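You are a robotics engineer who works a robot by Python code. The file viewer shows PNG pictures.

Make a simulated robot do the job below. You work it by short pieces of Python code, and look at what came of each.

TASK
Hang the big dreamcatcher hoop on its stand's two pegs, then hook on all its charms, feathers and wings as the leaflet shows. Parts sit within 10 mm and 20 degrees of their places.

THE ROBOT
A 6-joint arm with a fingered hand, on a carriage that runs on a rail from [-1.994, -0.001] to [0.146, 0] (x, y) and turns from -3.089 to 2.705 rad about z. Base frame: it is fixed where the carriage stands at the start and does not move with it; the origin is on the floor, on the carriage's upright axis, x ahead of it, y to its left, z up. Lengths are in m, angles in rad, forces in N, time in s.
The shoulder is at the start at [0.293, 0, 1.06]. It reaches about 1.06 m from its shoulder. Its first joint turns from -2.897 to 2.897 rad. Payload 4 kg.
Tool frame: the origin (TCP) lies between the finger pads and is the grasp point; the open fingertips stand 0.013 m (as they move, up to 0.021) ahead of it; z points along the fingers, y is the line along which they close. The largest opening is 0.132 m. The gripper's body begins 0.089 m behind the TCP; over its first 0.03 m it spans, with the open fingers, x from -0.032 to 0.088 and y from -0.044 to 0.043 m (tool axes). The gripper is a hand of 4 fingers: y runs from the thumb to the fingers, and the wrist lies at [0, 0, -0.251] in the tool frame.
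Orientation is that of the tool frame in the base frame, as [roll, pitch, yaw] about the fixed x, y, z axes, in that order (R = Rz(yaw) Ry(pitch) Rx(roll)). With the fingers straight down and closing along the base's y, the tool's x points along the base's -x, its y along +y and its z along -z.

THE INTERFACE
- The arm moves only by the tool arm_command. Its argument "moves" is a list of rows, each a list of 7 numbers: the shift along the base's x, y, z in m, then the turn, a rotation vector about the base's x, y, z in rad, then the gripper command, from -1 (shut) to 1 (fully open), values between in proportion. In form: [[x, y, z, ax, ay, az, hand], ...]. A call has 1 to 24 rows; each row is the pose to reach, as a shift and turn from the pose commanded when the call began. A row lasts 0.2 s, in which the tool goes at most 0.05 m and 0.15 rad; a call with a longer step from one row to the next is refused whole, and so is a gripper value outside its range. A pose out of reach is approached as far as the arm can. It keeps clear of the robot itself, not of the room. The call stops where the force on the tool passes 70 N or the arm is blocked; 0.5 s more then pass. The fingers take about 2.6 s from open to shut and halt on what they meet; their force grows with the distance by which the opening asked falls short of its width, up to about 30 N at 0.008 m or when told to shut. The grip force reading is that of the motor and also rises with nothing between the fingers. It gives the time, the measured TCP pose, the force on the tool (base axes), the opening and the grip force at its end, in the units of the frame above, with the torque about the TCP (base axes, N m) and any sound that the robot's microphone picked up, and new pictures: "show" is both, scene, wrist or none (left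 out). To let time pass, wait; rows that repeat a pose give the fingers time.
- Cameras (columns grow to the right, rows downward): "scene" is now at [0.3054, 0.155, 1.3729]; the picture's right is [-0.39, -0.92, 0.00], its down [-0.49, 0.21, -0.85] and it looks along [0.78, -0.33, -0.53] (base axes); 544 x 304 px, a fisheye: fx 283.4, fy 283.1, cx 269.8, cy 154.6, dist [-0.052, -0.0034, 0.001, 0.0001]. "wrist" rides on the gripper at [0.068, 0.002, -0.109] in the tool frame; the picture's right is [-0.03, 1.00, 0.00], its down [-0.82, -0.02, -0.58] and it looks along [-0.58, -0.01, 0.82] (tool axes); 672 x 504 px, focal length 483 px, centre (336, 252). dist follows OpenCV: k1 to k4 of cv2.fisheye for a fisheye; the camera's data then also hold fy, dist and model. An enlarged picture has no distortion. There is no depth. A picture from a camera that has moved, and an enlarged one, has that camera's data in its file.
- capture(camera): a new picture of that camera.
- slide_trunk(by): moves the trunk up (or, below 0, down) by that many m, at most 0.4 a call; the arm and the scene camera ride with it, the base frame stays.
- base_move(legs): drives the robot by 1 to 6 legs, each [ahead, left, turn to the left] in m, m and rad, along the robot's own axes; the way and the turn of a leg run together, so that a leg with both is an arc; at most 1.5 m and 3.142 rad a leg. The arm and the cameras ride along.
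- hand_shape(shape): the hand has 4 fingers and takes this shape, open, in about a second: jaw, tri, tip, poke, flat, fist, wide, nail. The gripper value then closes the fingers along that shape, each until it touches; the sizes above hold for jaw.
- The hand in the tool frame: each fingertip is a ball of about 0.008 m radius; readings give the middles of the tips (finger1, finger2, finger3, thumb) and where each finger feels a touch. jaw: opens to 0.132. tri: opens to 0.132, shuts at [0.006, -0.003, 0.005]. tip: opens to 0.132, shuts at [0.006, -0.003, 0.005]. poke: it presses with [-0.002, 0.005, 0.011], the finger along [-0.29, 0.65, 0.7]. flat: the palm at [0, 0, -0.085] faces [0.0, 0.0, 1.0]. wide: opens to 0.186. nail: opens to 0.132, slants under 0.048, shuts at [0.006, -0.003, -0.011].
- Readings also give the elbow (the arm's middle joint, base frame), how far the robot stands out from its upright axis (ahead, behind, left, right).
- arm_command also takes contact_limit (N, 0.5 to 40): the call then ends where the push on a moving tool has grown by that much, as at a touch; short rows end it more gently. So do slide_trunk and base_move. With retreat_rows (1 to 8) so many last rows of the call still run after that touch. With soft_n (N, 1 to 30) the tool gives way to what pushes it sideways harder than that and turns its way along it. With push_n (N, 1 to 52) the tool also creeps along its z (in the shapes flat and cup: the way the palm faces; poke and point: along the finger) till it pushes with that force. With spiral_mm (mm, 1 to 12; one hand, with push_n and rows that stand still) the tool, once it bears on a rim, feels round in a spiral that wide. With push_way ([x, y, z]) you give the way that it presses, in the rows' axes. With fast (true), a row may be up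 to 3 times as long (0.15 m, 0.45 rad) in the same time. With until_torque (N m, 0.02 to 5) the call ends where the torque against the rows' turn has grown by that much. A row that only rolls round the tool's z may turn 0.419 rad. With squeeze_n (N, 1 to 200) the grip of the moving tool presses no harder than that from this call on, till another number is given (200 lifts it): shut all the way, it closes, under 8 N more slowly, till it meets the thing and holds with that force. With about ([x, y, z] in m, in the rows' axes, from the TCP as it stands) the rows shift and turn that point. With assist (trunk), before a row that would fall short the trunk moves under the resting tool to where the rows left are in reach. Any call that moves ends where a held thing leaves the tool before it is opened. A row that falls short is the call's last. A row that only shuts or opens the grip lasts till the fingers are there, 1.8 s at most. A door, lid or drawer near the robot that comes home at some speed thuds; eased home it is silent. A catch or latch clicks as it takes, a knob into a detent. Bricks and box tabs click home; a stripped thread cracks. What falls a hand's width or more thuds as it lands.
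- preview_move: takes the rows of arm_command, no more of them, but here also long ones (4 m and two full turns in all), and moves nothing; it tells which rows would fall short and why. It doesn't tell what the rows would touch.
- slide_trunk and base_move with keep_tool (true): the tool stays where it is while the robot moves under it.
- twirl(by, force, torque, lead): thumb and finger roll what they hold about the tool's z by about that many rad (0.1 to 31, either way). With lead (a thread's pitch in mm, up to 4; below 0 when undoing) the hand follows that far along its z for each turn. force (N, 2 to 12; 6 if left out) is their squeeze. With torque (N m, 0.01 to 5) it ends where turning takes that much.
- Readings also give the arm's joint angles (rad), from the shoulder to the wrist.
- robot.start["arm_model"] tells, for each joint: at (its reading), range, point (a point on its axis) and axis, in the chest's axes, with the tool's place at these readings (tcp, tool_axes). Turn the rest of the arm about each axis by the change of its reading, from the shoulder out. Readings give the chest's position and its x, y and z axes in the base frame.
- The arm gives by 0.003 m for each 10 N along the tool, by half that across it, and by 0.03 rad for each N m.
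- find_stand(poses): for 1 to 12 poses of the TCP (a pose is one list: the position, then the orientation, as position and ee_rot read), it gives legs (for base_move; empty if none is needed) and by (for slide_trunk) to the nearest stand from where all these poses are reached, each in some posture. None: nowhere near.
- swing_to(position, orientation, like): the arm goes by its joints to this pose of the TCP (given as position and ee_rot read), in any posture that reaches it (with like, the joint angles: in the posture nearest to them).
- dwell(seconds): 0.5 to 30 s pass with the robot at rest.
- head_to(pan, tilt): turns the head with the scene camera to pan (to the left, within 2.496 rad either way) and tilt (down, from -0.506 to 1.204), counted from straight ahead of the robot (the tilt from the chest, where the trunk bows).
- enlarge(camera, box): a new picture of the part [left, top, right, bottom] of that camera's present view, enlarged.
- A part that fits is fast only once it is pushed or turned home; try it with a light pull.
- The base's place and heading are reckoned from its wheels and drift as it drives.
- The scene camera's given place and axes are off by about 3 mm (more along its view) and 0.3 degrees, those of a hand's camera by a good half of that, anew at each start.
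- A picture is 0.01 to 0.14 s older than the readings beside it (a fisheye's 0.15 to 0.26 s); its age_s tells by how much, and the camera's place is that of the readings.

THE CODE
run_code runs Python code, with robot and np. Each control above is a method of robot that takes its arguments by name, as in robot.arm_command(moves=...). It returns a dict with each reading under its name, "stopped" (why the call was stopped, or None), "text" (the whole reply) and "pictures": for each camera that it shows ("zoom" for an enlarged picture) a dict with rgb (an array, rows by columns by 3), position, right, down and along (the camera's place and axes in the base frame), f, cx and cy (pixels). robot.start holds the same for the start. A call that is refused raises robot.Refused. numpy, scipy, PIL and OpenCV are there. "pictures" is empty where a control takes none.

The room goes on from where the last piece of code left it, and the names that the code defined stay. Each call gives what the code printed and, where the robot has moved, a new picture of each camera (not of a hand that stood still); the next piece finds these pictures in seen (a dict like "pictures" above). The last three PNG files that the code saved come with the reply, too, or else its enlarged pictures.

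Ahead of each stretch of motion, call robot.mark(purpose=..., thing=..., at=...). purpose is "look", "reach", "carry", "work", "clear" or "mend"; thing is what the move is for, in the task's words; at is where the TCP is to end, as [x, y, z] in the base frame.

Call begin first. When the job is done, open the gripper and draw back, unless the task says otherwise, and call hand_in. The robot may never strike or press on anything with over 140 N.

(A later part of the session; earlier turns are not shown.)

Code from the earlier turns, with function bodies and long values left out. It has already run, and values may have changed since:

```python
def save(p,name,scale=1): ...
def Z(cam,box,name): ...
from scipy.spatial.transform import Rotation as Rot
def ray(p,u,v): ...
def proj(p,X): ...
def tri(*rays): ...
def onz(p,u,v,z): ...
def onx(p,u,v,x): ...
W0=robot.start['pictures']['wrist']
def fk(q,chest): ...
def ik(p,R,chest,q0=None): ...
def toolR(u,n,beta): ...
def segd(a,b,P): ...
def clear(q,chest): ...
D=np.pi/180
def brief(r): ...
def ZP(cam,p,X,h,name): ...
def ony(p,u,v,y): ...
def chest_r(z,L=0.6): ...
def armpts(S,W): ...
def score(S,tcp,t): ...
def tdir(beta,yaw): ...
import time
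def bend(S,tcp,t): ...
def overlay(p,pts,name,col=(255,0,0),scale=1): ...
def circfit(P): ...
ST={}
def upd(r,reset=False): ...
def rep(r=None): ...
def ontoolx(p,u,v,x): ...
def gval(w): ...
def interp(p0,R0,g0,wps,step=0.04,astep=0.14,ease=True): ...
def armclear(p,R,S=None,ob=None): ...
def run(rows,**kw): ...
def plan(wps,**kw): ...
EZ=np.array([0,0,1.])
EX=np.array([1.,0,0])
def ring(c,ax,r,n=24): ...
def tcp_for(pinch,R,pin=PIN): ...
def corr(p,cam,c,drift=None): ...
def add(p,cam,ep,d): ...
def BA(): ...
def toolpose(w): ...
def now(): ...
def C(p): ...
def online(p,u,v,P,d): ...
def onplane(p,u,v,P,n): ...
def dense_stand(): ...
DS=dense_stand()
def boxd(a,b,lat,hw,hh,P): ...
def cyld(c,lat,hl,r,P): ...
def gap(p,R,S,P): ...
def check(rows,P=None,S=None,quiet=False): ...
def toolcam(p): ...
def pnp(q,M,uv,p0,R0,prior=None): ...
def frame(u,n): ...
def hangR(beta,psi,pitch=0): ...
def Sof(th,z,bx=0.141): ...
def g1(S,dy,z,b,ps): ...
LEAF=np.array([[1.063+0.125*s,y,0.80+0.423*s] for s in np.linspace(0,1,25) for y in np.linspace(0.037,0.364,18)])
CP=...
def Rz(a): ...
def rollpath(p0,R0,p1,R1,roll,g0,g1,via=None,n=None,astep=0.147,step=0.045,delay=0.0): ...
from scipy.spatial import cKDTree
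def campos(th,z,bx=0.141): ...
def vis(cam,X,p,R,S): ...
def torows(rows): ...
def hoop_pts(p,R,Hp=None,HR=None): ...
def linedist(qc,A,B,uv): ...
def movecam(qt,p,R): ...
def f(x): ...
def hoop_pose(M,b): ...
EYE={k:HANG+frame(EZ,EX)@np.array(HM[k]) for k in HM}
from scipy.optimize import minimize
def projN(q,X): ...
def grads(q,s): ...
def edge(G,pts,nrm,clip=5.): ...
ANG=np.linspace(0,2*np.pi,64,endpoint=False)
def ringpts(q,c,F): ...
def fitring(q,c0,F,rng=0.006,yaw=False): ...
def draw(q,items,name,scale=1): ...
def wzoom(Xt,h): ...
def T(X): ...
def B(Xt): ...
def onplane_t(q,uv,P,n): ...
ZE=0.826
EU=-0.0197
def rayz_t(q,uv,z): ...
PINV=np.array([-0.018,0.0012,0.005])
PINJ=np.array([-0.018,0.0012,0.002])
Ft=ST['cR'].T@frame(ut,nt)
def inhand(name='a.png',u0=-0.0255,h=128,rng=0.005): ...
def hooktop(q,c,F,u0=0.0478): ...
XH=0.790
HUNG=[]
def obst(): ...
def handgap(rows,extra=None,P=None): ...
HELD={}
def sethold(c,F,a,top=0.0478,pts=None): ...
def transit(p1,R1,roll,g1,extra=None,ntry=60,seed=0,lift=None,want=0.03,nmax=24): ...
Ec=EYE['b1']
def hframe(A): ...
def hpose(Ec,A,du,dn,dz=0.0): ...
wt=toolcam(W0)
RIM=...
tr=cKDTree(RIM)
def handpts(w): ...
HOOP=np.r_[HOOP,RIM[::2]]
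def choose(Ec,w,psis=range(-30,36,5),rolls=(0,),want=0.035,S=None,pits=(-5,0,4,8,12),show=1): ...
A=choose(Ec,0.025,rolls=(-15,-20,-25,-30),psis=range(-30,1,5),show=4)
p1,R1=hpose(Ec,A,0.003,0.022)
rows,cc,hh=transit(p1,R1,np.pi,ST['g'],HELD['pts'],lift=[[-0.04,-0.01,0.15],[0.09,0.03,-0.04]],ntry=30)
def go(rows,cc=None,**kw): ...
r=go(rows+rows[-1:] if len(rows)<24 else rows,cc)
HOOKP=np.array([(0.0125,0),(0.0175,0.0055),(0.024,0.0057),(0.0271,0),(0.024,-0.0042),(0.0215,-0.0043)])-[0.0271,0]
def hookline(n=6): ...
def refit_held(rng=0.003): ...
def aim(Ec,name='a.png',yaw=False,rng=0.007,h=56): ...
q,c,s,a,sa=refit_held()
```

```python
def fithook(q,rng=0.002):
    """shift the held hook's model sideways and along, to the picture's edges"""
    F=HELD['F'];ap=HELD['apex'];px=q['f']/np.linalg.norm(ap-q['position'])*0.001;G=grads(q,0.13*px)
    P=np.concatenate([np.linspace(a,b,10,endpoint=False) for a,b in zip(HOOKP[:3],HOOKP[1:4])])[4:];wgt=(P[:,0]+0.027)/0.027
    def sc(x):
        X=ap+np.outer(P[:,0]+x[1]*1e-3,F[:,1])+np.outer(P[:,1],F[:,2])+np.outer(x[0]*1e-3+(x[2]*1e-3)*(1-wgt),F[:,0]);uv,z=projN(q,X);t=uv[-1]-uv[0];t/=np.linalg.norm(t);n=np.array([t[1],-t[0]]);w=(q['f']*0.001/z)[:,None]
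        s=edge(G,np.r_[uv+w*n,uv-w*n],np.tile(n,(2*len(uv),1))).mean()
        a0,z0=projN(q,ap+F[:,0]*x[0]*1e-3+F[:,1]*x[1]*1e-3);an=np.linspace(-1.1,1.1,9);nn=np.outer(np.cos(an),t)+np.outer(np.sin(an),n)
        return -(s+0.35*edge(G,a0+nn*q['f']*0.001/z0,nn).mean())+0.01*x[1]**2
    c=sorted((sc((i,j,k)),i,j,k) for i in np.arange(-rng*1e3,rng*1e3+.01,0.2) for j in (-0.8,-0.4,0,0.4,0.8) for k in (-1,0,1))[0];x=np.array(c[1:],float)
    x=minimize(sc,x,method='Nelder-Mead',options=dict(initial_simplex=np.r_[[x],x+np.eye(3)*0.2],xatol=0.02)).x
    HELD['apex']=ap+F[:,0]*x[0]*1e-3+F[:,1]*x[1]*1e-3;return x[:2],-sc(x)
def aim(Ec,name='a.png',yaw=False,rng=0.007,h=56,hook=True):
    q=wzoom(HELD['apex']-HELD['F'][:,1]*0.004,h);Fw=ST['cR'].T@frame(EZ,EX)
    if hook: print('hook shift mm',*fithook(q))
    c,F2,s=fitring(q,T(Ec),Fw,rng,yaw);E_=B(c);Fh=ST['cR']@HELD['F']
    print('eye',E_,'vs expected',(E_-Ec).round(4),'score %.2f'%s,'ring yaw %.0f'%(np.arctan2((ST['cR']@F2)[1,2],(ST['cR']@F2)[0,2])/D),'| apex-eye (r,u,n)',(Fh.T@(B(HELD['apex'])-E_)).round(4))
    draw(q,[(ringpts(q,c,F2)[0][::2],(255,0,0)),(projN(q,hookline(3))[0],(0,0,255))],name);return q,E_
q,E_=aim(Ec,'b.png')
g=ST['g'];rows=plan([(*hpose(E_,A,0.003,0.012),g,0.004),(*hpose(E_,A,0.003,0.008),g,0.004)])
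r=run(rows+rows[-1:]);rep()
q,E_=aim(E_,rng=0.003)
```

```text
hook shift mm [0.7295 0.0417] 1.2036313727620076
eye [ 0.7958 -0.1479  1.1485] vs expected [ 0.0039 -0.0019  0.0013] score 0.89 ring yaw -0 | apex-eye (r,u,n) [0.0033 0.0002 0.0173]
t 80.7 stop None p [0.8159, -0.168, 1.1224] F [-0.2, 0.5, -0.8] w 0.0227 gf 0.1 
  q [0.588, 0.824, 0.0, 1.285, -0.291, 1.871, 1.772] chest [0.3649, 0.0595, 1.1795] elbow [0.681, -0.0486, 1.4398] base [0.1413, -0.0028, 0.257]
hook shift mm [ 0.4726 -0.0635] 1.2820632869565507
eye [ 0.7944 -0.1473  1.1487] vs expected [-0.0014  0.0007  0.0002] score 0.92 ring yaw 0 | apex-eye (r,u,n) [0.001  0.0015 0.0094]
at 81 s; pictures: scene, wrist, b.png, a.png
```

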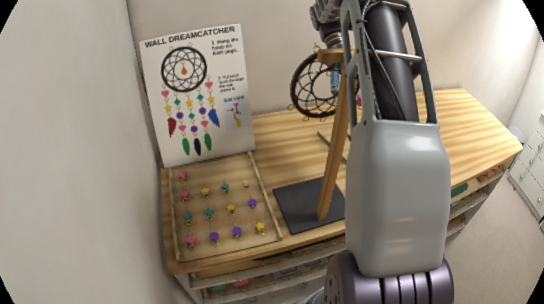

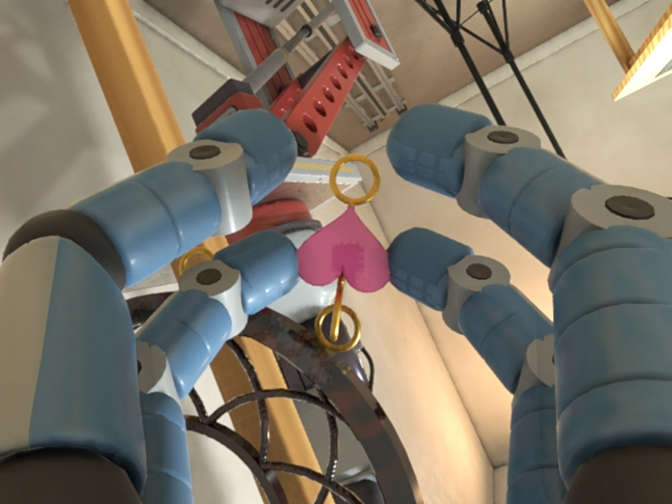

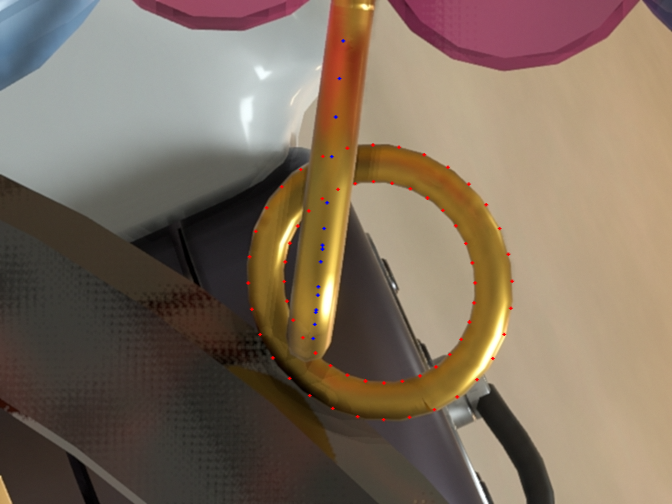

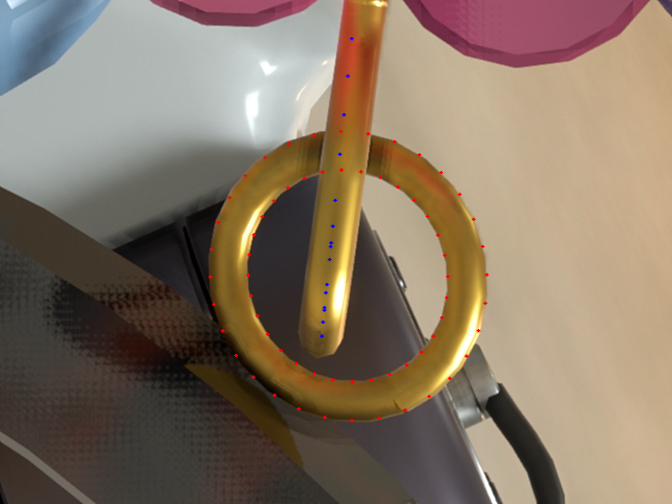

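```python
rows=plan([(*hpose(E_,A,0.0028,0.004),g,0.005),(*hpose(E_,A,0.001,-0.0015),g,0.003),(*hpose(E_,A,0,-0.0015,-0.0025),g,0.004)])
r=run(rows+rows[-1:]);rep();print(r.get('touch'))
q,E2_=aim(E_,rng=0.003)
```

```text
t 82.0 stop None p [0.8042, -0.1676, 1.1179] F [-0.6, -1.2, -0.1] w 0.0231 gf 0.0 
  q [0.593, 0.803, 0.0, 1.34, -0.291, 1.836, 1.778] chest [0.3649, 0.0595, 1.1795] elbow [0.6787, -0.0503, 1.4467] base [0.1413, -0.0028, 0.257]
[None, [-0.0193, 0.0141, 0.0037], [-0.0171, -0.0138, 0.0058], None]
hook shift mm [-0.4175  0.0981] 1.3124239793153747
eye [ 0.7932 -0.147   1.1475] vs expected [-0.0012  0.0002 -0.0012] score 0.85 ring yaw 0 | apex-eye (r,u,n) [ 0.0003 -0.0009 -0.0004]
at 82 s; pictures: scene, wrist, a.png
```

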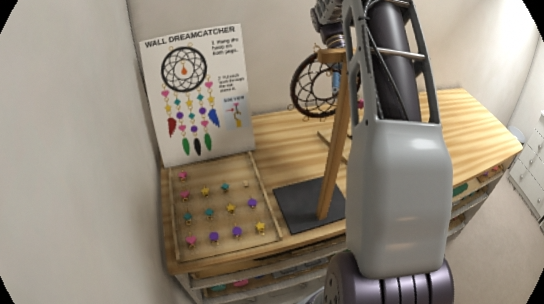

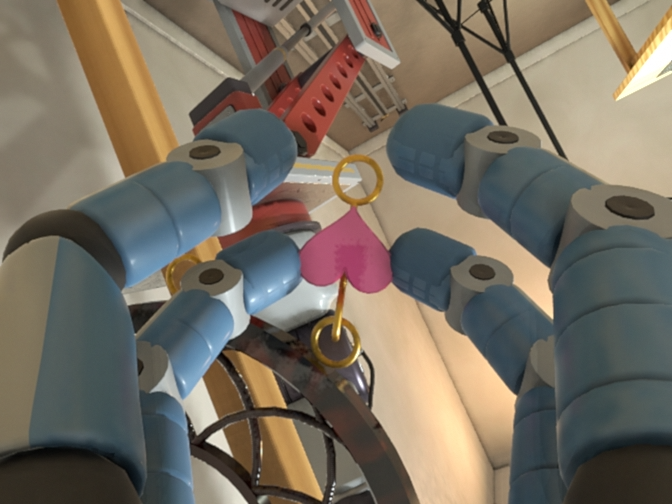

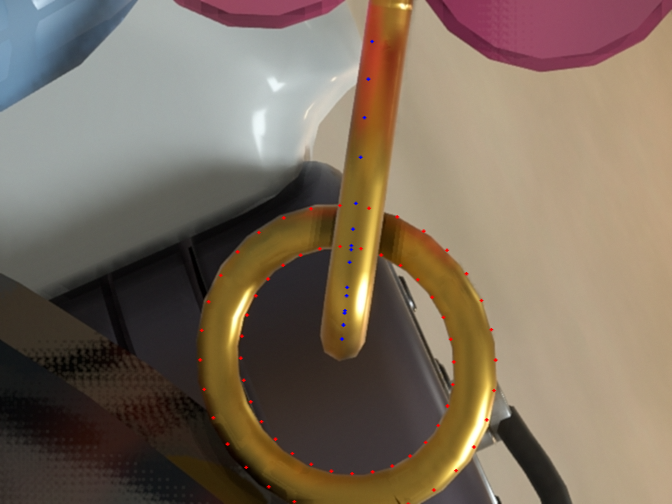

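```python
def release(Ec,A,wopen,A2=None,back=0.04,dn=-0.0008,dz=-0.0044):
    A2=A if A2 is None else A2;g=ST['g'];p,R=hpose(Ec,A2,0,dn,dz)
    run(plan([(p,R,g,0.003)],astep=0.05)+[(p,R,g)])
    robot.mark(purpose='clear',thing=HELD.get('name','charm'),at=list(map(float,p+hframe(A2)[1]*back)))
    r=run([(p,R,gval(wopen))]*2);n=hframe(A2)[1]
    r=run([(p+n*d,R,gval(wopen)) for d in (0.003,0.008,0.015,0.026,back)]);rep();return r
HELD['name']='heart charm';A2=A.copy();A2[2]=-22*D
r=release(E2_,A,0.036,A2)
S7=robot.capture(camera='scene')['pictures']['scene']
```

```text
t 86.0 stop None p [0.8416, -0.1741, 1.1134] F [-0.3, 0.2, -0.7] w 0.0362 gf 0.1 
  q [0.607, 0.894, 0.0, 1.15, -0.23, 1.913, 1.649] chest [0.3648, 0.0595, 1.1795] elbow [0.6958, -0.0637, 1.4174] base [0.1412, -0.0028, 0.257]
at 86 s; pictures: scene, wrist
```

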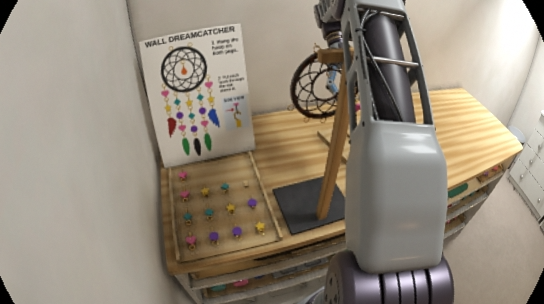

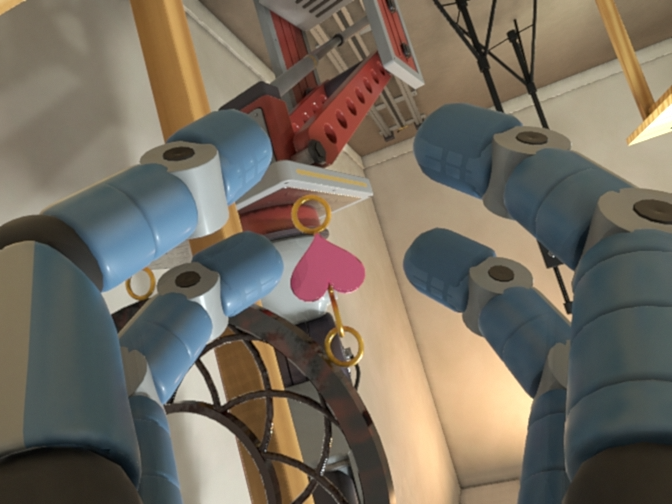

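```python
def look_ring(X,name='a.png',yaw=True,h=56,rng=0.006,y0=0):
    q=wzoom(T(X),h);Fw=ST['cR'].T@frame(EZ,[np.cos(y0*D),np.sin(y0*D),0]);c,F2,s=fitring(q,T(X),Fw,rng,yaw);Fb=ST['cR']@F2
    print('ring',B(c),'vs',(B(c)-X).round(4),'yaw %.0f score %.2f'%(np.arctan2(Fb[1,2],Fb[0,2])/D,s));
    if name: draw(q,[(ringpts(q,c,F2)[0][::2],(255,0,0))],name)
    return B(c)
e1=look_ring(E2_+[0,0,-0.051],None);e0=look_ring(E2_,None,yaw=False);print(e1-e0)
save(wzoom(T(E2_+[0,0,-0.026]),128),'a.png')
```

```text
ring [ 0.7972 -0.15    1.0974] vs [ 0.004 -0.003  0.001] yaw -20 score 0.98
ring [ 0.7954 -0.1476  1.148 ] vs [ 0.0022 -0.0005  0.0005] yaw 0 score 0.92
[ 0.0017 -0.0024 -0.0505]
at 86 s; pictures: a.png
```

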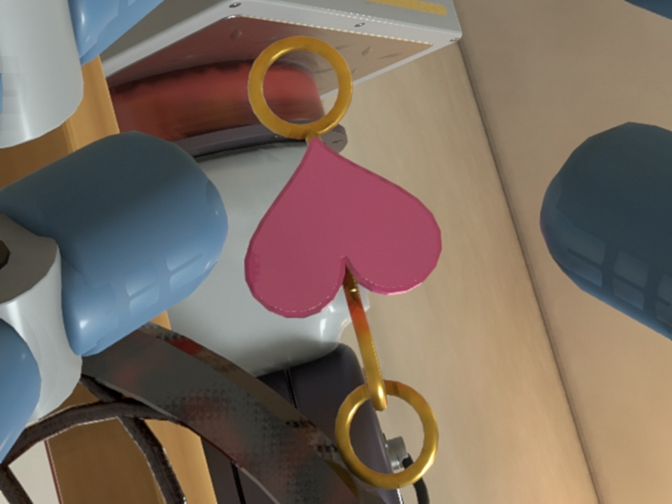

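```python
def square(cen,psi=0,beta=43,roll=0,push=0.004,w=0.007,thick=0.004,back=0.04,wend=None,name='charm'):
    Fh,n=hframe(np.array([psi,0,roll])*D);R=toolR(Fh[:,1],Fh[:,2],beta*D);d0=thick+0.0085
    P=lambda d:tcp_for(np.array(cen)+n*d,R,PINV)
    robot.mark(purpose='work',thing=name,at=list(map(float,P(d0-push))))
    rows=plan([(P(d0+0.018),R,gval(w),0.012)],astep=0.1)+[(P(d0+0.018),R,gval(w))]+[(P(d),R,gval(w)) for d in (d0+0.010,d0+0.005,d0+0.002,d0,d0-push/2,d0-push,d0-push)]
    c=check(rows,obst());assert c[:,:4].min()>0.012 and c[:,4].max()<1.99
    run(rows)
    robot.mark(purpose='clear',thing=name,at=list(map(float,P(back))))
    ge=gval(wend or 0.036);r=run([(P(d0-push/2),R,gval(w)),(P(d0),R,gval(w)),(P(d0+0.003),R,gval(w)),(P(d0+0.008),R,gval(w)),(P(d0+0.016),R,(gval(w)+ge)/2),(P(back),R,ge),(P(back),R,ge)]);rep()
square(e1+[0,0.001,0.0245],psi=2,roll=-8,name='heart charm')
e1=look_ring(e1,None);e0=look_ring(E2_,None,yaw=False);print(e1-e0)
q=wzoom(T(e0+[0,0,-0.026]),128);save(q,'a.png');v=B(q['position'])-e1;print('view yaw',np.arctan2(v[1],v[0])/D)
```

```text
12 rows; gaps upper/elbow/fore/hand [0.0566 0.0697 0.0583 0.0715] bend 1.77..1.90 reach 0.711
t 90.4 stop None p [0.853, -0.1489, 1.1126] F [0.7, 0.5, -0.5] w 0.0355 gf 0.0 
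  q [0.517, 0.852, 0.0, 1.225, -0.319, 1.831, 1.379] chest [0.3649, 0.0595, 1.1795] elbow [0.7003, -0.0282, 1.4295] base [0.1413, -0.0028, 0.257]
ring [ 0.7935 -0.1463  1.0965] vs [-0.0037  0.0037 -0.0009] yaw -8 score 0.97
ring [ 0.7957 -0.1458  1.1476] vs [0.0025 0.0012 0.0001] yaw 0 score 0.93
[-0.0022 -0.0005 -0.0511]
view yaw 1.9756769459284165
at 90 s; pictures: scene, wrist, a.png
```

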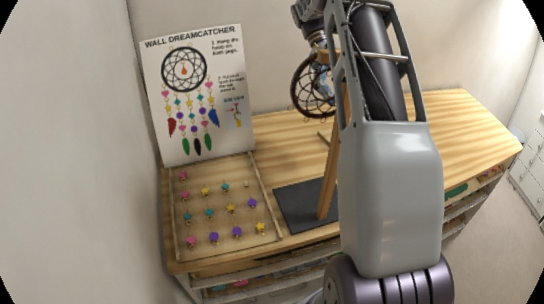

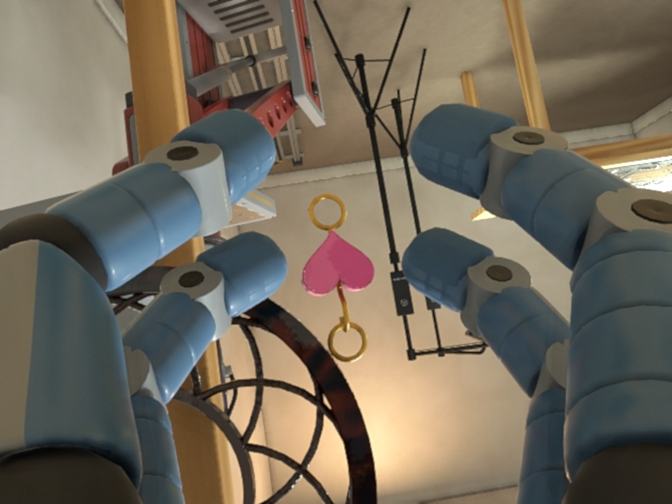

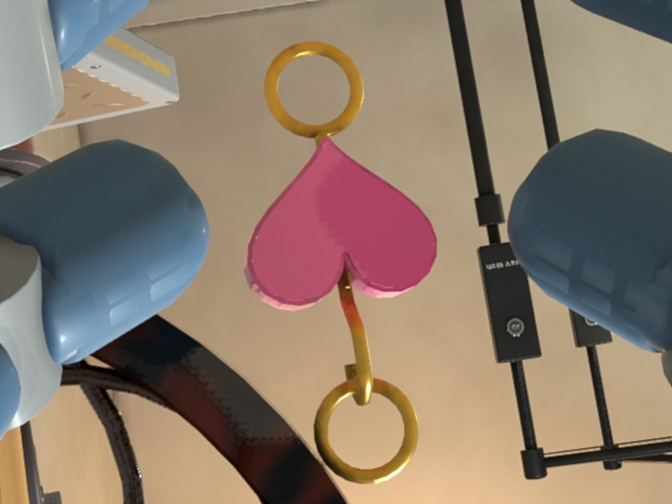

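```python
XH=0.792;YC=-0.064
OBA=np.concatenate([DS,HOOP[::3]])
def g2(S,dy,z,b,lam,ps):
    Fh,n=hframe(np.array([ps,0,-lam])*D);R=toolR(Fh[:,1],Fh[:,2],b*D)
    o=np.array([gap(tcp_for(np.array([XH,YC+dy,z+dz])+n*d,R),R,S,OBA) for d,dz in ((-0.002,0),(0.022,0.008))])
    return -1 if o[:,4].max()>1.98 or o[:,5].max()>0.79 else o[:,:4].min()
print(toolR(*hframe(np.array([0,0,-20])*D)[0].T[1:],45*D)[:,2])
TL={'L3':(0.044,0.982),'M3':(0,0.965),'R3':(-0.044,0.982),'fL':(0.044,0.916),'fM':(0,0.905),'fR':(-0.044,0.916),'wL':(0.082,1.013),'wR':(-0.082,1.013)}
for th in (0.4,0.257,0,-0.3,-0.55):
  for zt_ in (1.13,1.18):
    S=Sof(th,zt_)
    for lam in (0,15,30,45):
        print(th,zt_,'lean',lam,' '.join('%s %.0f(%d,%+d)'%(k,*max((1000*g2(S,*v,b,s*lam,s*8),b,s) for b in (35,42,50,56) for s in (-1,1))) for k,v in TL.items()))
```

```text
[-0.7071 -0.2418 -0.6645]
0.4 1.13 lean 0 L3 29(50,+1) M3 2(50,+1) R3 0(50,-1) fL 15(50,+1) fM -13(56,+1) fR -18(56,-1) wL 56(42,+1) wR 14(50,+1)
0.4 1.13 lean 15 L3 50(50,+1) M3 25(50,+1) R3 4(50,+1) fL 36(50,+1) fM 13(50,+1) fR -10(56,+1) wL 76(42,+1) wR 15(56,-1)
0.4 1.13 lean 30 L3 65(50,+1) M3 40(50,+1) R3 22(50,+1) fL 59(50,+1) fM 30(50,+1) fR 9(50,+1) wL 83(42,+1) wR 7(50,+1)
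0.4 1.13 lean 45 L3 79(50,+1) M3 57(56,+1) R3 32(50,+1) fL 85(56,+1) fM 52(56,+1) fR 23(56,+1) wL 94(42,+1) wR 20(50,+1)
0.4 1.18 lean 0 L3 30(50,+1) M3 5(50,+1) R3 7(56,+1) fL 14(56,+1) fM -13(56,+1) fR -13(56,+1) wL 58(42,+1) wR 16(50,+1)
0.4 1.18 lean 15 L3 52(50,+1) M3 26(50,+1) R3 6(50,+1) fL 36(50,+1) fM 12(50,+1) fR -10(56,+1) wL 76(42,+1) wR 25(56,-1)
0.4 1.18 lean 30 L3 65(50,+1) M3 41(50,+1) R3 24(50,+1) fL 59(56,+1) fM 28(56,+1) fR 9(50,+1) wL 83(42,+1) wR 12(56,-1)
0.4 1.18 lean 45 L3 79(50,+1) M3 58(56,+1) R3 33(50,+1) fL 83(56,+1) fM 51(56,+1) fR 22(56,+1) wL 93(42,+1) wR 23(50,+1)
0.257 1.13 lean 0 L3 27(50,+1) M3 5(50,+1) R3 8(50,+1) fL 13(56,+1) fM -11(56,+1) fR -7(56,+1) wL 54(50,+1) wR 18(42,+1)
0.257 1.13 lean 15 L3 49(50,+1) M3 23(50,+1) R3 6(50,+1) fL 32(56,+1) fM 11(56,+1) fR -10(56,+1) wL 62(42,+1) wR 27(56,-1)
0.257 1.13 lean 30 L3 65(50,+1) M3 39(50,+1) R3 21(50,+1) fL 56(56,+1) fM 28(56,+1) fR 8(50,+1) wL 71(42,+1) wR 21(56,-1)
0.257 1.13 lean 45 L3 75(50,+1) M3 55(56,+1) R3 32(50,+1) fL 75(56,+1) fM 49(56,+1) fR 23(56,+1) wL 83(50,+1) wR 20(50,+1)
0.257 1.18 lean 0 L3 30(50,+1) M3 11(50,-1) R3 15(56,+1) fL 14(56,+1) fM -8(56,-1) fR -2(56,+1) wL 58(42,+1) wR 20(42,+1)
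0.257 1.18 lean 15 L3 52(50,+1) M3 25(50,+1) R3 10(50,+1) fL 35(50,+1) fM 13(56,+1) fR -8(56,+1) wL 68(42,+1) wR 36(56,-1)
0.257 1.18 lean 30 L3 65(50,+1) M3 41(50,+1) R3 23(50,+1) fL 57(56,+1) fM 29(56,+1) fR 10(56,+1) wL 75(42,+1) wR 31(56,-1)
0.257 1.18 lean 45 L3 78(50,+1) M3 56(56,+1) R3 34(50,+1) fL 74(56,+1) fM 48(56,+1) fR 23(56,+1) wL 83(50,+1) wR 23(56,-1)
0 1.13 lean 0 L3 21(50,+1) M3 15(50,-1) R3 20(50,+1) fL 6(56,+1) fM -1(56,-1) fR 2(50,+1) wL 46(50,+1) wR 24(50,-1)
0 1.13 lean 15 L3 43(50,+1) M3 16(50,+1) R3 16(56,-1) fL 27(56,+1) fM 4(56,+1) fR 1(56,-1) wL 59(50,+1) wR 45(56,-1)
0 1.13 lean 30 L3 55(56,+1) M3 34(50,+1) R3 29(56,-1) fL 32(56,+1) fM 21(56,+1) fR 3(56,+1) wL 65(50,+1) wR 41(56,-1)
0 1.13 lean 45 L3 60(56,+1) M3 43(56,+1) R3 28(50,+1) fL 46(56,+1) fM 22(56,+1) fR 10(56,+1) wL 76(56,+1) wR 36(56,-1)
0 1.18 lean 0 L3 26(50,+1) M3 19(50,-1) R3 25(50,+1) fL 10(56,+1) fM 3(56,-1) fR 5(56,+1) wL 52(42,+1) wR 31(50,-1)
0 1.18 lean 15 L3 47(50,+1) M3 21(50,+1) R3 23(56,-1) fL 31(56,+1) fM 7(56,+1) fR 5(56,-1) wL 59(50,+1) wR 48(56,-1)
0 1.18 lean 30 L3 59(50,+1) M3 38(50,+1) R3 36(56,-1) fL 42(56,+1) fM 25(56,+1) fR 9(56,-1) wL 69(50,+1) wR 57(56,-1)
0 1.18 lean 45 L3 71(56,+1) M3 51(56,+1) R3 32(56,-1) fL 50(56,+1) fM 26(56,+1) fR 19(56,+1) wL 76(56,+1) wR 49(56,-1)
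-0.3 1.13 lean 0 L3 12(50,-1) M3 7(50,+1) R3 11(50,-1) fL -5(56,-1) fM -7(56,+1) fR -6(56,-1) wL 30(50,+1) wR 34(50,-1)
-0.3 1.13 lean 15 L3 25(56,+1) M3 5(50,-1) R3 29(56,-1) fL 10(56,+1) fM -9(56,-1) fR 15(56,-1) wL 47(56,+1) wR 51(50,-1)
-0.3 1.13 lean 30 L3 39(56,+1) M3 22(56,-1) R3 45(56,-1) fL 19(56,+1) fM 8(56,-1) fR 22(56,-1) wL 58(56,+1) wR 60(56,-1)
-0.3 1.13 lean 45 L3 38(56,+1) M3 32(56,-1) R3 44(56,-1) fL 15(56,+1) fM 1(56,-1) fR 24(56,-1) wL 53(56,+1) wR 61(56,-1)
-0.3 1.18 lean 0 L3 17(50,-1) M3 11(50,-1) R3 17(50,+1) fL -2(56,-1) fM -5(56,+1) fR -2(56,+1) wL 38(50,+1) wR 38(50,-1)
-0.3 1.18 lean 15 L3 32(56,+1) M3 8(50,-1) R3 33(56,-1) fL 17(56,+1) fM -7(56,-1) fR 18(56,-1) wL 56(50,+1) wR 58(50,-1)
-0.3 1.18 lean 30 L3 49(56,+1) M3 25(56,-1) R3 51(56,-1) fL 28(56,+1) fM 9(56,-1) fR 30(56,-1) wL 61(50,+1) wR 63(50,-1)
-0.3 1.18 lean 45 L3 50(56,+1) M3 34(56,-1) R3 52(56,-1) fL 21(56,+1) fM 3(56,-1) fR 24(56,-1) wL 68(56,+1) wR 70(56,-1)
-0.55 1.13 lean 0 L3 5(50,-1) M3 -1(50,+1) R3 9(50,-1) fL -16(56,-1) fM -19(56,+1) fR -6(56,-1) wL 13(56,+1) wR 37(50,-1)
-0.55 1.13 lean 15 L3 6(56,+1) M3 4(50,-1) R3 33(56,-1) fL -15(56,+1) fM -6(56,-1) fR 16(56,-1) wL 31(56,+1) wR 56(50,-1)
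-0.55 1.13 lean 30 L3 11(56,+1) M3 23(56,-1) R3 53(56,-1) fL -7(56,-1) fM 11(56,-1) fR 37(56,-1) wL 32(56,+1) wR 71(50,-1)
-0.55 1.13 lean 45 L3 16(56,-1) M3 40(56,-1) R3 67(56,-1) fL 5(56,-1) fM 19(56,-1) fR 44(56,-1) wL 28(56,+1) wR 78(56,-1)
-0.55 1.18 lean 0 L3 11(50,-1) M3 4(50,+1) R3 12(50,-1) fL -11(56,-1) fM -14(56,+1) fR -6(56,-1) wL 22(56,+1) wR 40(50,-1)
-0.55 1.18 lean 15 L3 16(56,+1) M3 6(50,-1) R3 36(56,-1) fL -7(56,+1) fM -7(56,-1) fR 17(56,-1) wL 43(56,+1) wR 59(50,-1)
-0.55 1.18 lean 30 L3 24(56,+1) M3 25(56,-1) R3 55(56,-1) fL -3(56,+1) fM 10(56,-1) fR 36(56,-1) wL 47(56,+1) wR 71(50,-1)
-0.55 1.18 lean 45 L3 27(56,+1) M3 40(56,-1) R3 66(56,-1) fL 4(56,-1) fM 14(56,-1) fR 40(56,-1) wL 40(56,+1) wR 78(56,-1)
at 90 s; pictures: none, as the robot has not moved
```

```python
def outline(kind):
    t=np.linspace(0,2*np.pi,40,endpoint=False)
    def poly(V,k=6): V=np.array(V,float);return np.concatenate([np.linspace(a,b,k,endpoint=False) for a,b in zip(V,np.roll(V,-1,0))])
    if kind=='heart': return np.c_[14.25*np.sin(t)**3,(13*np.cos(t)-5*np.cos(2*t)-2*np.cos(3*t)-np.cos(4*t))*0.853+3.0]*1e-3
    if kind=='circle': return np.c_[np.cos(t),np.sin(t)]*0.013
    if kind=='diamond': return poly([(12.3,0),(0,12.3),(-12.3,0),(0,-12.3)],8)*1e-3
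    if kind=='star': return poly([((13.8 if i%2==0 else 7.7)*np.sin(i*np.pi/5),-1.6+(13.8 if i%2==0 else 7.7)*np.cos(i*np.pi/5)) for i in range(10)],4)*1e-3
    return poly(OUT[kind],4)*1e-3
OUT={}
def cloud(kind):
    """points in the part's frame, origin at the hook's apex"""
    o=outline(kind);P=[np.c_[o*s,np.full(len(o),n)] for n in (-0.004,0.004) for s in (1,0.6)];P=[p-[0,0.0271,0] for p in P]
    hk=np.concatenate([np.linspace(a,b,3) for a,b in zip(HOOKP[:-1],HOOKP[1:])]);P.append(np.c_[np.zeros(len(hk)),hk[:,0],hk[:,1]*1.18])
    if kind in ('heart','circle','diamond','star'): P.append(np.c_[0.0075*np.cos(ANG[::4]),-0.0468+0.0075*np.sin(ANG[::4]),np.zeros(16)])
    return np.concatenate(P)
FW=frame(EZ,EX)
def hungcloud(kind,Ec): return np.array(Ec)+[0,0,-0.0044]+cloud(kind)@FW.T
GRIP={'heart':(0.0058,0.0285),'star':(-0.0073,0.0152),'diamond':(0.0,0.0246),'circle':(0.0,0.026)}
def nominal_hold(kind,beta,diag=0,pr=0.0):
    R=toolR([np.sin(diag),np.cos(diag),0],[0,0,1],beta);F=R.T;HELD['F']=F;HELD['apex']=PINV+F@np.array([-pr,0.0271-GRIP[kind][0],0]);HELD['kind']=kind
    HELD['cloud']=HELD['apex']+cloud(kind)[::2]@F.T
def evalA(Ec,w,Ai,Ar,S,P,Pn,trn):
    poses=[hpose(Ec,Ai,0.003,0.022),hpose(Ec,Ai,0.0015,-0.0015),hpose(Ec,Ar,0,-0.001,-0.0044),hpose(Ec,Ar,0,0.025,-0.0044)]
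    o=np.array([gap(*q_,S,P) for q_ in poses])
    if o[:,4].max()>1.975 or o[:,5].max()>0.79: return None
    h=9
    for pose,ww in ((poses[1],w-0.002),(poses[2],w+0.005)):
        H=handpts(ww);h=min(h,(trn.query(pose[0]+H[:,:3]@pose[1].T)[0]-H[:,3]+0.0005).min())
    far=HELD['cloud'][np.linalg.norm(HELD['cloud']-HELD['apex'],axis=1)>0.016]
    b=min(trn.query(p_+far@R_.T)[0].min() for p_,R_ in poses[1:3])
    return o[:,:4].min(),h,b,o[:,4].max()
def choose2(Ec,w,S=None,P=None,rolls=range(-30,31,10),pits=(0,5,10),psis=(-6,0,6),extra=(0,),want=0.03):
    S=ST['S'] if S is None else S;P=obst() if P is None else P;Pn=P[np.linalg.norm(P-Ec,axis=1)<0.2];trn=cKDTree(Pn);Pa=P[(P[:,0]<1.2)&(P[:,1]<0.385)];Pa=Pa[(Pa[:,2]>1.24)|(np.arange(len(Pa))%4==0)];res=[]
    for ps in psis:
      for ro in rolls:
        for pt_ in pits:
          for ex in extra:
            Ar=np.array([ps,pt_,ro])*D;Ai=Ar+[ex*D,0,0];e=evalA(Ec,w,Ai,Ar,S,Pa,Pn,trn)
            if e: res.append((min(e[0],want)*1000+min(e[1],0.003)*3000+min(e[2],0.004)*1500-abs(ps)*0.5-abs(pt_)*0.4-abs(ro)*0.2-abs(ex)*0.15,ps,pt_,ro,ex,*e))
    res.sort(reverse=True);return res
def fmt(x): return 'score %.1f yaw %d pitch %d roll %d extra yaw %d | arm %.3f fingers %.4f body %.4f bend %.2f'%x
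EY0={k:np.array([0.793,*EYE[k][1:]]) for k in EYE}
HUNG[:]=[hungcloud('heart',EY0['b1'])]
SEQ=[('b4',0,'diamond'),('b3',0,'star'),('b2',0,'diamond'),('b4',1,'circle'),('b3',1,'diamond'),('b2',1,'circle'),('b4',2,'heart'),('b3',2,'circle'),('b2',2,'heart'),('b1',1,'star'),('b5',0,'heart'),('b5',1,'star')]
base=[DS,HOOP,LEAF]+list(HUNG);t0=time.time()
for k,i,kind in SEQ:
    Ec=EY0[k]-[0,0,0.051*i];P=np.concatenate(base)
    for b in ((24,) if (k,i)==('b5',0) else (35,42,50)):
      for dg in ((0,20) if kind=='circle' else (0,)):
        nominal_hold(kind,b*D,dg*D);res=choose2(Ec,GRIP[kind][1],P=P,extra=(0,15) if (k,i)==('b5',0) else (0,),pits=(0,5,10,15) if b==24 else (0,5,10));print(k,i,kind,b,dg,fmt(res[0]) if res else None)
    base.append(hungcloud(kind,Ec))
print(time.time()-t0)
```

```text
b4 0 diamond 35 0 score 45.0 yaw 0 pitch 0 roll 0 extra yaw 0 | arm 0.043 fingers 0.0067 body 0.0099 bend 1.86
b4 0 diamond 42 0 score 45.0 yaw 0 pitch 0 roll 0 extra yaw 0 | arm 0.051 fingers 0.0055 body 0.0099 bend 1.74
b4 0 diamond 50 0 score 44.7 yaw 0 pitch 0 roll 0 extra yaw 0 | arm 0.048 fingers 0.0029 body 0.0099 bend 1.60
b3 0 star 35 0 score 41.0 yaw 0 pitch 5 roll -10 extra yaw 0 | arm 0.037 fingers 0.0058 body 0.0106 bend 1.75
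b3 0 star 42 0 score 41.9 yaw 0 pitch 0 roll -10 extra yaw 0 | arm 0.038 fingers 0.0026 body 0.0105 bend 1.71
b3 0 star 50 0 score 41.0 yaw 0 pitch 0 roll -20 extra yaw 0 | arm 0.045 fingers 0.0051 body 0.0105 bend 1.56
b2 0 diamond 35 0 score 39.8 yaw 0 pitch 0 roll 0 extra yaw 0 | arm 0.031 fingers 0.0013 body 0.0099 bend 1.89
b2 0 diamond 42 0 score 37.7 yaw 0 pitch 5 roll 0 extra yaw 0 | arm 0.051 fingers 0.0012 body 0.0099 bend 1.68
b2 0 diamond 50 0 score 35.1 yaw 0 pitch 10 roll 0 extra yaw 0 | arm 0.036 fingers 0.0010 body 0.0097 bend 1.45
b4 1 circle 35 0 score 42.7 yaw 0 pitch 5 roll 0 extra yaw 0 | arm 0.030 fingers 0.0055 body 0.0097 bend 1.70
b4 1 circle 35 20 score 43.0 yaw 0 pitch 5 roll 0 extra yaw 0 | arm 0.041 fingers 0.0042 body 0.0097 bend 1.70
b4 1 circle 42 0 score 45.0 yaw 0 pitch 0 roll 0 extra yaw 0 | arm 0.033 fingers 0.0038 body 0.0096 bend 1.66
b4 1 circle 42 20 score 44.8 yaw 0 pitch 0 roll 0 extra yaw 0 | arm 0.051 fingers 0.0029 body 0.0096 bend 1.66
b4 1 circle 50 0 score 42.0 yaw 6 pitch 0 roll 0 extra yaw 0 | arm 0.040 fingers 0.0043 body 0.0095 bend 1.50
b4 1 circle 50 20 score 43.0 yaw 0 pitch 0 roll 10 extra yaw 0 | arm 0.047 fingers 0.0038 body 0.0096 bend 1.50
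b3 1 diamond 35 0 score 35.0 yaw 0 pitch 10 roll -30 extra yaw 0 | arm 0.031 fingers 0.0035 body 0.0096 bend 1.62
b3 1 diamond 42 0 score 38.7 yaw 0 pitch 0 roll -30 extra yaw 0 | arm 0.030 fingers 0.0034 body 0.0093 bend 1.66
b3 1 diamond 50 0 score 34.5 yaw 0 pitch 0 roll -30 extra yaw 0 | arm 0.039 fingers 0.0015 body 0.0093 bend 1.51
b2 1 circle 35 0 score 41.0 yaw 0 pitch 10 roll 0 extra yaw 0 | arm 0.031 fingers 0.0031 body 0.0099 bend 1.64
b2 1 circle 35 20 score 32.2 yaw 6 pitch 10 roll -20 extra yaw 0 | arm 0.028 fingers 0.0046 body 0.0099 bend 1.61
b2 1 circle 42 0 score 40.3 yaw 0 pitch 5 roll -10 extra yaw 0 | arm 0.029 fingers 0.0035 body 0.0097 bend 1.57
b2 1 circle 42 20 score 36.0 yaw 6 pitch 0 roll -30 extra yaw 0 | arm 0.031 fingers 0.0043 body 0.0096 bend 1.67
b2 1 circle 50 0 score 40.0 yaw -6 pitch 0 roll -10 extra yaw 0 | arm 0.033 fingers 0.0039 body 0.0096 bend 1.54
b2 1 circle 50 20 score 39.0 yaw 0 pitch 0 roll -30 extra yaw 0 | arm 0.036 fingers 0.0041 body 0.0096 bend 1.59
b4 2 heart 35 0 score 36.2 yaw 6 pitch 10 roll 0 extra yaw 0 | arm 0.028 fingers 0.0068 body 0.0073 bend 1.53
b4 2 heart 42 0 score 39.1 yaw 6 pitch 5 roll 0 extra yaw 0 | arm 0.029 fingers 0.0053 body 0.0071 bend 1.49
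b4 2 heart 50 0 score 39.5 yaw 6 pitch 0 roll 0 extra yaw 0 | arm 0.027 fingers 0.0030 body 0.0070 bend 1.43
b3 2 circle 35 0 score 23.2 yaw 6 pitch 10 roll -30 extra yaw 0 | arm 0.021 fingers 0.0062 body 0.0099 bend 1.52
b3 2 circle 35 20 score 26.9 yaw 6 pitch 10 roll -10 extra yaw 0 | arm 0.021 fingers 0.0050 body 0.0097 bend 1.51
b3 2 circle 42 0 score 32.3 yaw 6 pitch 5 roll -30 extra yaw 0 | arm 0.028 fingers 0.0043 body 0.0097 bend 1.47
b3 2 circle 42 20 score 37.0 yaw 0 pitch 10 roll -20 extra yaw 0 | arm 0.031 fingers 0.0058 body 0.0098 bend 1.47
b3 2 circle 50 0 score 32.2 yaw 0 pitch 0 roll -30 extra yaw 0 | arm 0.027 fingers 0.0019 body 0.0096 bend 1.44
b3 2 circle 50 20 score 39.8 yaw 0 pitch 0 roll -20 extra yaw 0 | arm 0.029 fingers 0.0046 body 0.0096 bend 1.48
b2 2 heart 35 0 score 14.5 yaw 0 pitch 10 roll 0 extra yaw 0 | arm 0.008 fingers 0.0016 body 0.0075 bend 1.57
b2 2 heart 42 0 score 25.4 yaw -6 pitch 10 roll -10 extra yaw 0 | arm 0.019 fingers 0.0039 body 0.0071 bend 1.44
b2 2 heart 50 0 score 25.8 yaw -6 pitch 5 roll -10 extra yaw 0 | arm 0.018 fingers 0.0028 body 0.0068 bend 1.37
b1 1 star 35 0 score 41.0 yaw 0 pitch 5 roll -10 extra yaw 0 | arm 0.032 fingers 0.0045 body 0.0101 bend 1.77
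b1 1 star 42 0 score 41.0 yaw 0 pitch 0 roll -20 extra yaw 0 | arm 0.036 fingers 0.0051 body 0.0100 bend 1.70
b1 1 star 50 0 score 39.7 yaw 0 pitch 0 roll -20 extra yaw 0 | arm 0.041 fingers 0.0026 body 0.0100 bend 1.55
b5 0 heart 24 0 score 33.0 yaw 0 pitch 15 roll 30 extra yaw 0 | arm 0.067 fingers 0.0062 body 0.0072 bend 1.94
b5 1 star 35 0 score 43.0 yaw 0 pitch 0 roll 10 extra yaw 0 | arm 0.041 fingers 0.0038 body 0.0100 bend 1.84
b5 1 star 42 0 score 41.0 yaw 0 pitch 5 roll 10 extra yaw 0 | arm 0.051 fingers 0.0030 body 0.0101 bend 1.64
b5 1 star 50 0 score 41.0 yaw 0 pitch 0 roll 20 extra yaw 0 | arm 0.039 fingers 0.0034 body 0.0100 bend 1.61
15.954506397247314
at 90 s; pictures: none, as the robot has not moved
```

```python
def fit_part(c0,F,rng=0.004,arng=8,h=144,name='a.png',q=None):
    """own eye by its ring, then the hook's direction and twist by its edges (tool frame)"""
    q=q or wzoom(c0+F[:,1]*0.02,h);c,_,s=fitring(q,c0,F,rng);px=q['f']/np.linalg.norm(c-q['position'])*0.001;G=grads(q,max(1.0,0.15*px))
    P=np.concatenate([np.linspace(a,b,8,endpoint=False) for a,b in zip(HOOKP[:3],HOOKP[1:4])])[3:]
    def mk(x): return F@Rz(-x[0]*D)@Rot.from_rotvec([0,x[1]*D,0]).as_matrix()
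    def sc(x):
        F2=mk(x);X=c+np.outer(P[:,0]+0.0468,F2[:,1])+np.outer(P[:,1],F2[:,2]);uv,z=projN(q,X);t=uv[-1]-uv[0];t/=np.linalg.norm(t);n=np.array([t[1],-t[0]]);w=(q['f']*0.001/z)[:,None]
        return -edge(G,np.r_[uv+w*n,uv-w*n],np.tile(n,(2*len(uv),1)),8.).mean()+0.0004*x[1]**2
    x=np.array(sorted((sc((a,t)),a,t) for a in np.arange(-arng,arng+.01,0.25) for t in (-6,0,6))[0][1:],float)
    r_=minimize(sc,x,method='Nelder-Mead',options=dict(initial_simplex=np.r_[[x],x+np.diag([0.2,3])],xatol=0.02));x=r_.x;F2=mk(x)
    if name: draw(q,[(ringpts(q,c,F2)[0][::2],(255,0,0)),(projN(q,c+np.outer(P[::3,0]+0.0468,F2[:,1])+np.outer(P[::3,1],F2[:,2]))[0],(0,0,255)),(projN(q,[PINV])[0],(0,255,0))],name)
    return q,c,x,F2,s,-r_.fun
JOB={}
def pick_frame(u,beta,diag):
    F=frame(u,EZ);return toolR(F[:,1]*np.cos(diag)+F[:,0]*np.sin(diag),EZ,beta)
def go_pick(key,kind,beta,diag=0,roll=-np.pi,lift=((0.06,0.06,0.0),(-0.02,0.0,0.12)),wopen=None):
    cen=np.array([*CP[key],ZE]);R=pick_frame(EX,beta*D,diag*D);pin=cen+EX*GRIP[kind][0];w=wopen or max(GRIP[kind][1],0.022)+0.013
    JOB.update(key=key,kind=kind,beta=beta*D,diag=diag*D,cen=cen,w=w);HELD['name']=kind+' charm'
    rows,cc,hh=transit(tcp_for(pin+[0,0,0.028],R,PINV),R,roll,gval(w),lift=lift,ntry=30)
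    robot.mark(purpose='reach',thing=HELD['name'],at=list(map(float,tcp_for(pin,R,PINV))))
    go(rows+rows[-1:] if len(rows)!=24 else rows,cc);rep();return see_pick(0.007)
def see_pick(rng=0.003,name='a.png'):
    F=ST['cR'].T@frame(EX,EZ);q,c,x,F2,s,sh=fit_part(T(JOB['cen']+EX*EU),F,rng,name=name)
    eye=rayz_t(q,proj(q,c),ZE);u=ST['cR']@(F@Rz(-x[0]*D))[:,1];cen=eye-EU*u
    print('part centre',cen,'moved',(cen-JOB['cen']).round(4),'angle %.1f twist %.0f z by size %.4f scores %.2f %.2f'%(x[0],x[1],B(c)[2],s,sh));JOB['cen']=cen;JOB['u']=u;return s,sh
def grab(squeeze=0.0055,tol=0.0009):
    kind=JOB['kind'];g=ST['g'];R=pick_frame(JOB['u'],JOB['beta'],JOB['diag'])
    tgt=lambda:tcp_for(JOB['cen']+JOB['u']*GRIP[kind][0]+[0,0,-0.001],R,PINV)
    tg=tgt();rows=[(tg+[0,0,d],R,g) for d in (0.016,0.006,0.001,0,0)];r=run(rows)
    for i in range(3):
        s,sh=see_pick(name=None);assert s>0.6
        e=tgt()-tg
        if abs(e@JOB['u'])<tol and np.linalg.norm(e)<0.0015: break
        tg=tgt();run([(tg,R,g)]*2)
    w=GRIP[kind][1];r=run([(tg,R,gval(w+0.003))]+[(tg,R,gval(w-squeeze))]*3,squeeze_n=5);print('touch',r.get('touch'),[t[1] for t in r['fingertips']])
    F=R.T@frame(JOB['u'],EZ);c0=T(JOB['cen']+JOB['u']*EU)
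    t=r.get('touch')
    if not (t and t[1] and t[2]): print('NO TOUCH');fit_part(c0,F,0.008,15);return False
    robot.mark(purpose='carry',thing=HELD['name'],at=list(map(float,JOB['Ec']+[0.018,0,-0.04])))
    r=run([(tg+[0,0,d],R,ST['g']) for d in (0.004,0.012,0.022)])
    q,c,x,F2,s,sh=fit_part(c0,F,0.004,12);print('in hand: eye moved (r,u,n)',(F.T@(c-c0)).round(4),'angle %.1f twist %.0f scores %.2f %.2f'%(*x,s,sh),r.get('touch'))
    HELD.update(F=F2,apex=c+F2[:,1]*0.0468,kind=kind,w=w);HELD['cloud']=HELD['apex']+cloud(kind)[::2]@F2.T;HELD['pts']=np.c_[HELD['cloud'][::3],np.full(len(HELD['cloud'][::3]),0.002)]
    t=r.get('touch');return bool(t and t[1] and t[2]) and s>0.5
def carry(lift=((-0.03,-0.01,0.15),(0.08,0.05,0.0)),roll=np.pi,**kw):
    Ec=JOB['Ec'];res=choose2(Ec,HELD['w'],**{**dict(rolls=range(-30,31,5)),**kw});x=res[0];print(fmt(x));assert x[5]>0.014
    JOB['Ar']=np.array(x[1:4])*D;JOB['Ai']=JOB['Ar']+[x[4]*D,0,0]
    p1,R1=hpose(Ec,JOB['Ai'],0.003,0.018);rows,cc,hh=transit(p1,R1,roll,ST['g'],HELD['pts'],lift=lift,ntry=40);assert hh[2:].min()>0.002
    r=go(rows+rows[-1:] if len(rows)!=24 else rows,cc);rep();print(r.get('touch'))
    q,JOB['E']=aim(Ec,'b.png',yaw=False)
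def hook():
    A=JOB['Ai'];g=ST['g'];E_=JOB['E']
    run(plan([(*hpose(E_,A,0.003,0.012),g,0.004),(*hpose(E_,A,0.003,0.0085),g,0.004)])+[(*hpose(E_,A,0.003,0.0085),g)])
    q,E_=aim(E_,'a.png',rng=0.003);JOB['E1']=E_
    r=run(plan([(*hpose(E_,A,0.0028,0.004),g,0.005),(*hpose(E_,A,0.001,-0.0018),g,0.003),(*hpose(E_,A,0,-0.0018,-0.002),g,0.004)])+[(*hpose(E_,A,0,-0.0018,-0.002),g)])
    q,JOB['E']=aim(E_,'b.png',rng=0.003)
NEXT={'b1':e1}
def let_go(name='b.png'):
    k=JOB['strand'];release(JOB['E'],JOB['Ar'],HELD['w']+0.007 if HELD['kind']!='star' else 0.026,back=0.035)
    X=JOB['E']+[0,0,-0.051];HUNG.append(hungcloud(HELD['kind'],[0.793,JOB['E'][1],JOB['E'][2]]))
    if HELD['kind'] in ('heart','circle','diamond','star'): NEXT[k]=look_ring(X,None,yaw=False)
    q=wzoom(T(JOB['E']+[0,0,-0.026]),128);save(q,name);v=B(q['position'])-JOB['E'];print('view yaw %.0f'%(np.arctan2(v[1],v[0])/D))
def target(k):
    X=NEXT.get(k,EYE[k]);JOB['strand']=k;JOB['Ec']=np.array([0.794,X[1],X[2]])
CP={k:(v[0]-0.0005,v[1]+0.002) for k,v in CP.items()}
target('b4');go_pick('d3','diamond',35)
```

```text
23 rows; arm gaps [0.0364 0.0386 0.0479 0.0485] bend 1.32..1.79 reach 0.693 hand gap mid 0.054 ends 0.031 0.052 via [[0.0, 0.26, -0.17], [0.03, -0.04, 0.04]]
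t 95.5 stop None p [0.8861, 0.1725, 0.8691] F [-0.2, 0.1, 0.2] w 0.0374 gf 0.0 
  q [0.089, 1.115, 0.0, 1.307, 0.099, 1.323, -1.457] chest [0.3649, 0.0594, 1.1795] elbow [0.7576, 0.125, 1.3309] base [0.1413, -0.0028, 0.257]
part centre [0.8973 0.1746 0.826 ] moved [-0.0012  0.0006  0.    ] angle 0.1 twist 1 z by size 0.8267 scores 0.87 0.66
at 96 s; pictures: scene, wrist, a.png
```

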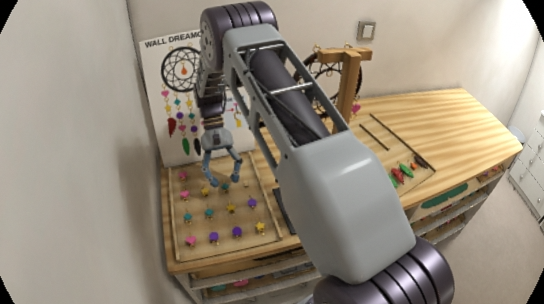

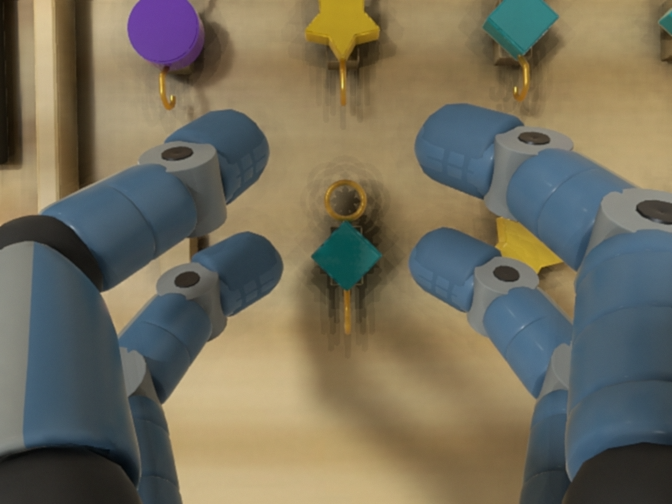

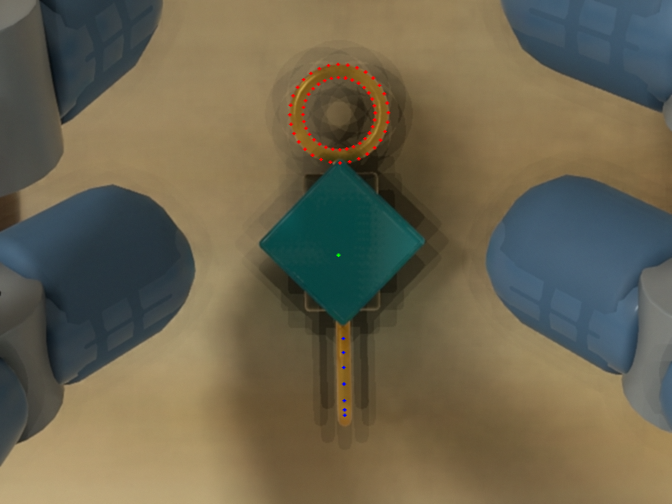

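```python
q=wzoom(T(JOB['cen']+EX*EU)+ST['cR'].T@EX*0.02,144)
q,c,x,F2,s,sh=fit_part(T(JOB['cen']+EX*EU),ST['cR'].T@frame(EX,EZ),0.002,name='b.png',q=q)
eye=rayz_t(q,proj(q,c),ZE);d=proj(q,c)-[339,114];L,R_=[rayz_t(q,np.array(v)+d,ZE+0.0035) for v in ((259.5,244),(425,240))];print(d,L-eye,R_-eye)
GRIP['diamond']=(float((L[0]+R_[0])/2-eye[0]+EU),float(R_[1]-L[1]));print(GRIP['diamond'])
ok=grab();print(ok)
```

```text
[-4.6191  8.9812] [ 0.0196 -0.0124  0.0035] [0.0195 0.0124 0.0035]
(-0.00016061894378821898, 0.02482136318859171)
part centre [0.8975 0.1743 0.826 ] moved [ 0.0002 -0.0003  0.    ] angle 0.2 twist -0 z by size 0.8254 scores 0.94 0.83
touch [None, [-0.0179, 0.0132, 0.0055], [-0.018, -0.013, 0.0058], None] [0.015, 0.02, -0.0199, -0.0156]
in hand: eye moved (r,u,n) [-0.0001 -0.0004 -0.0007] angle 0.1 twist -0 scores 0.88 0.74 [None, [-0.0177, 0.0131, 0.0063], [-0.0184, -0.0127, 0.0066], None]
True
at 100 s; pictures: scene, wrist, b.png, a.png
```

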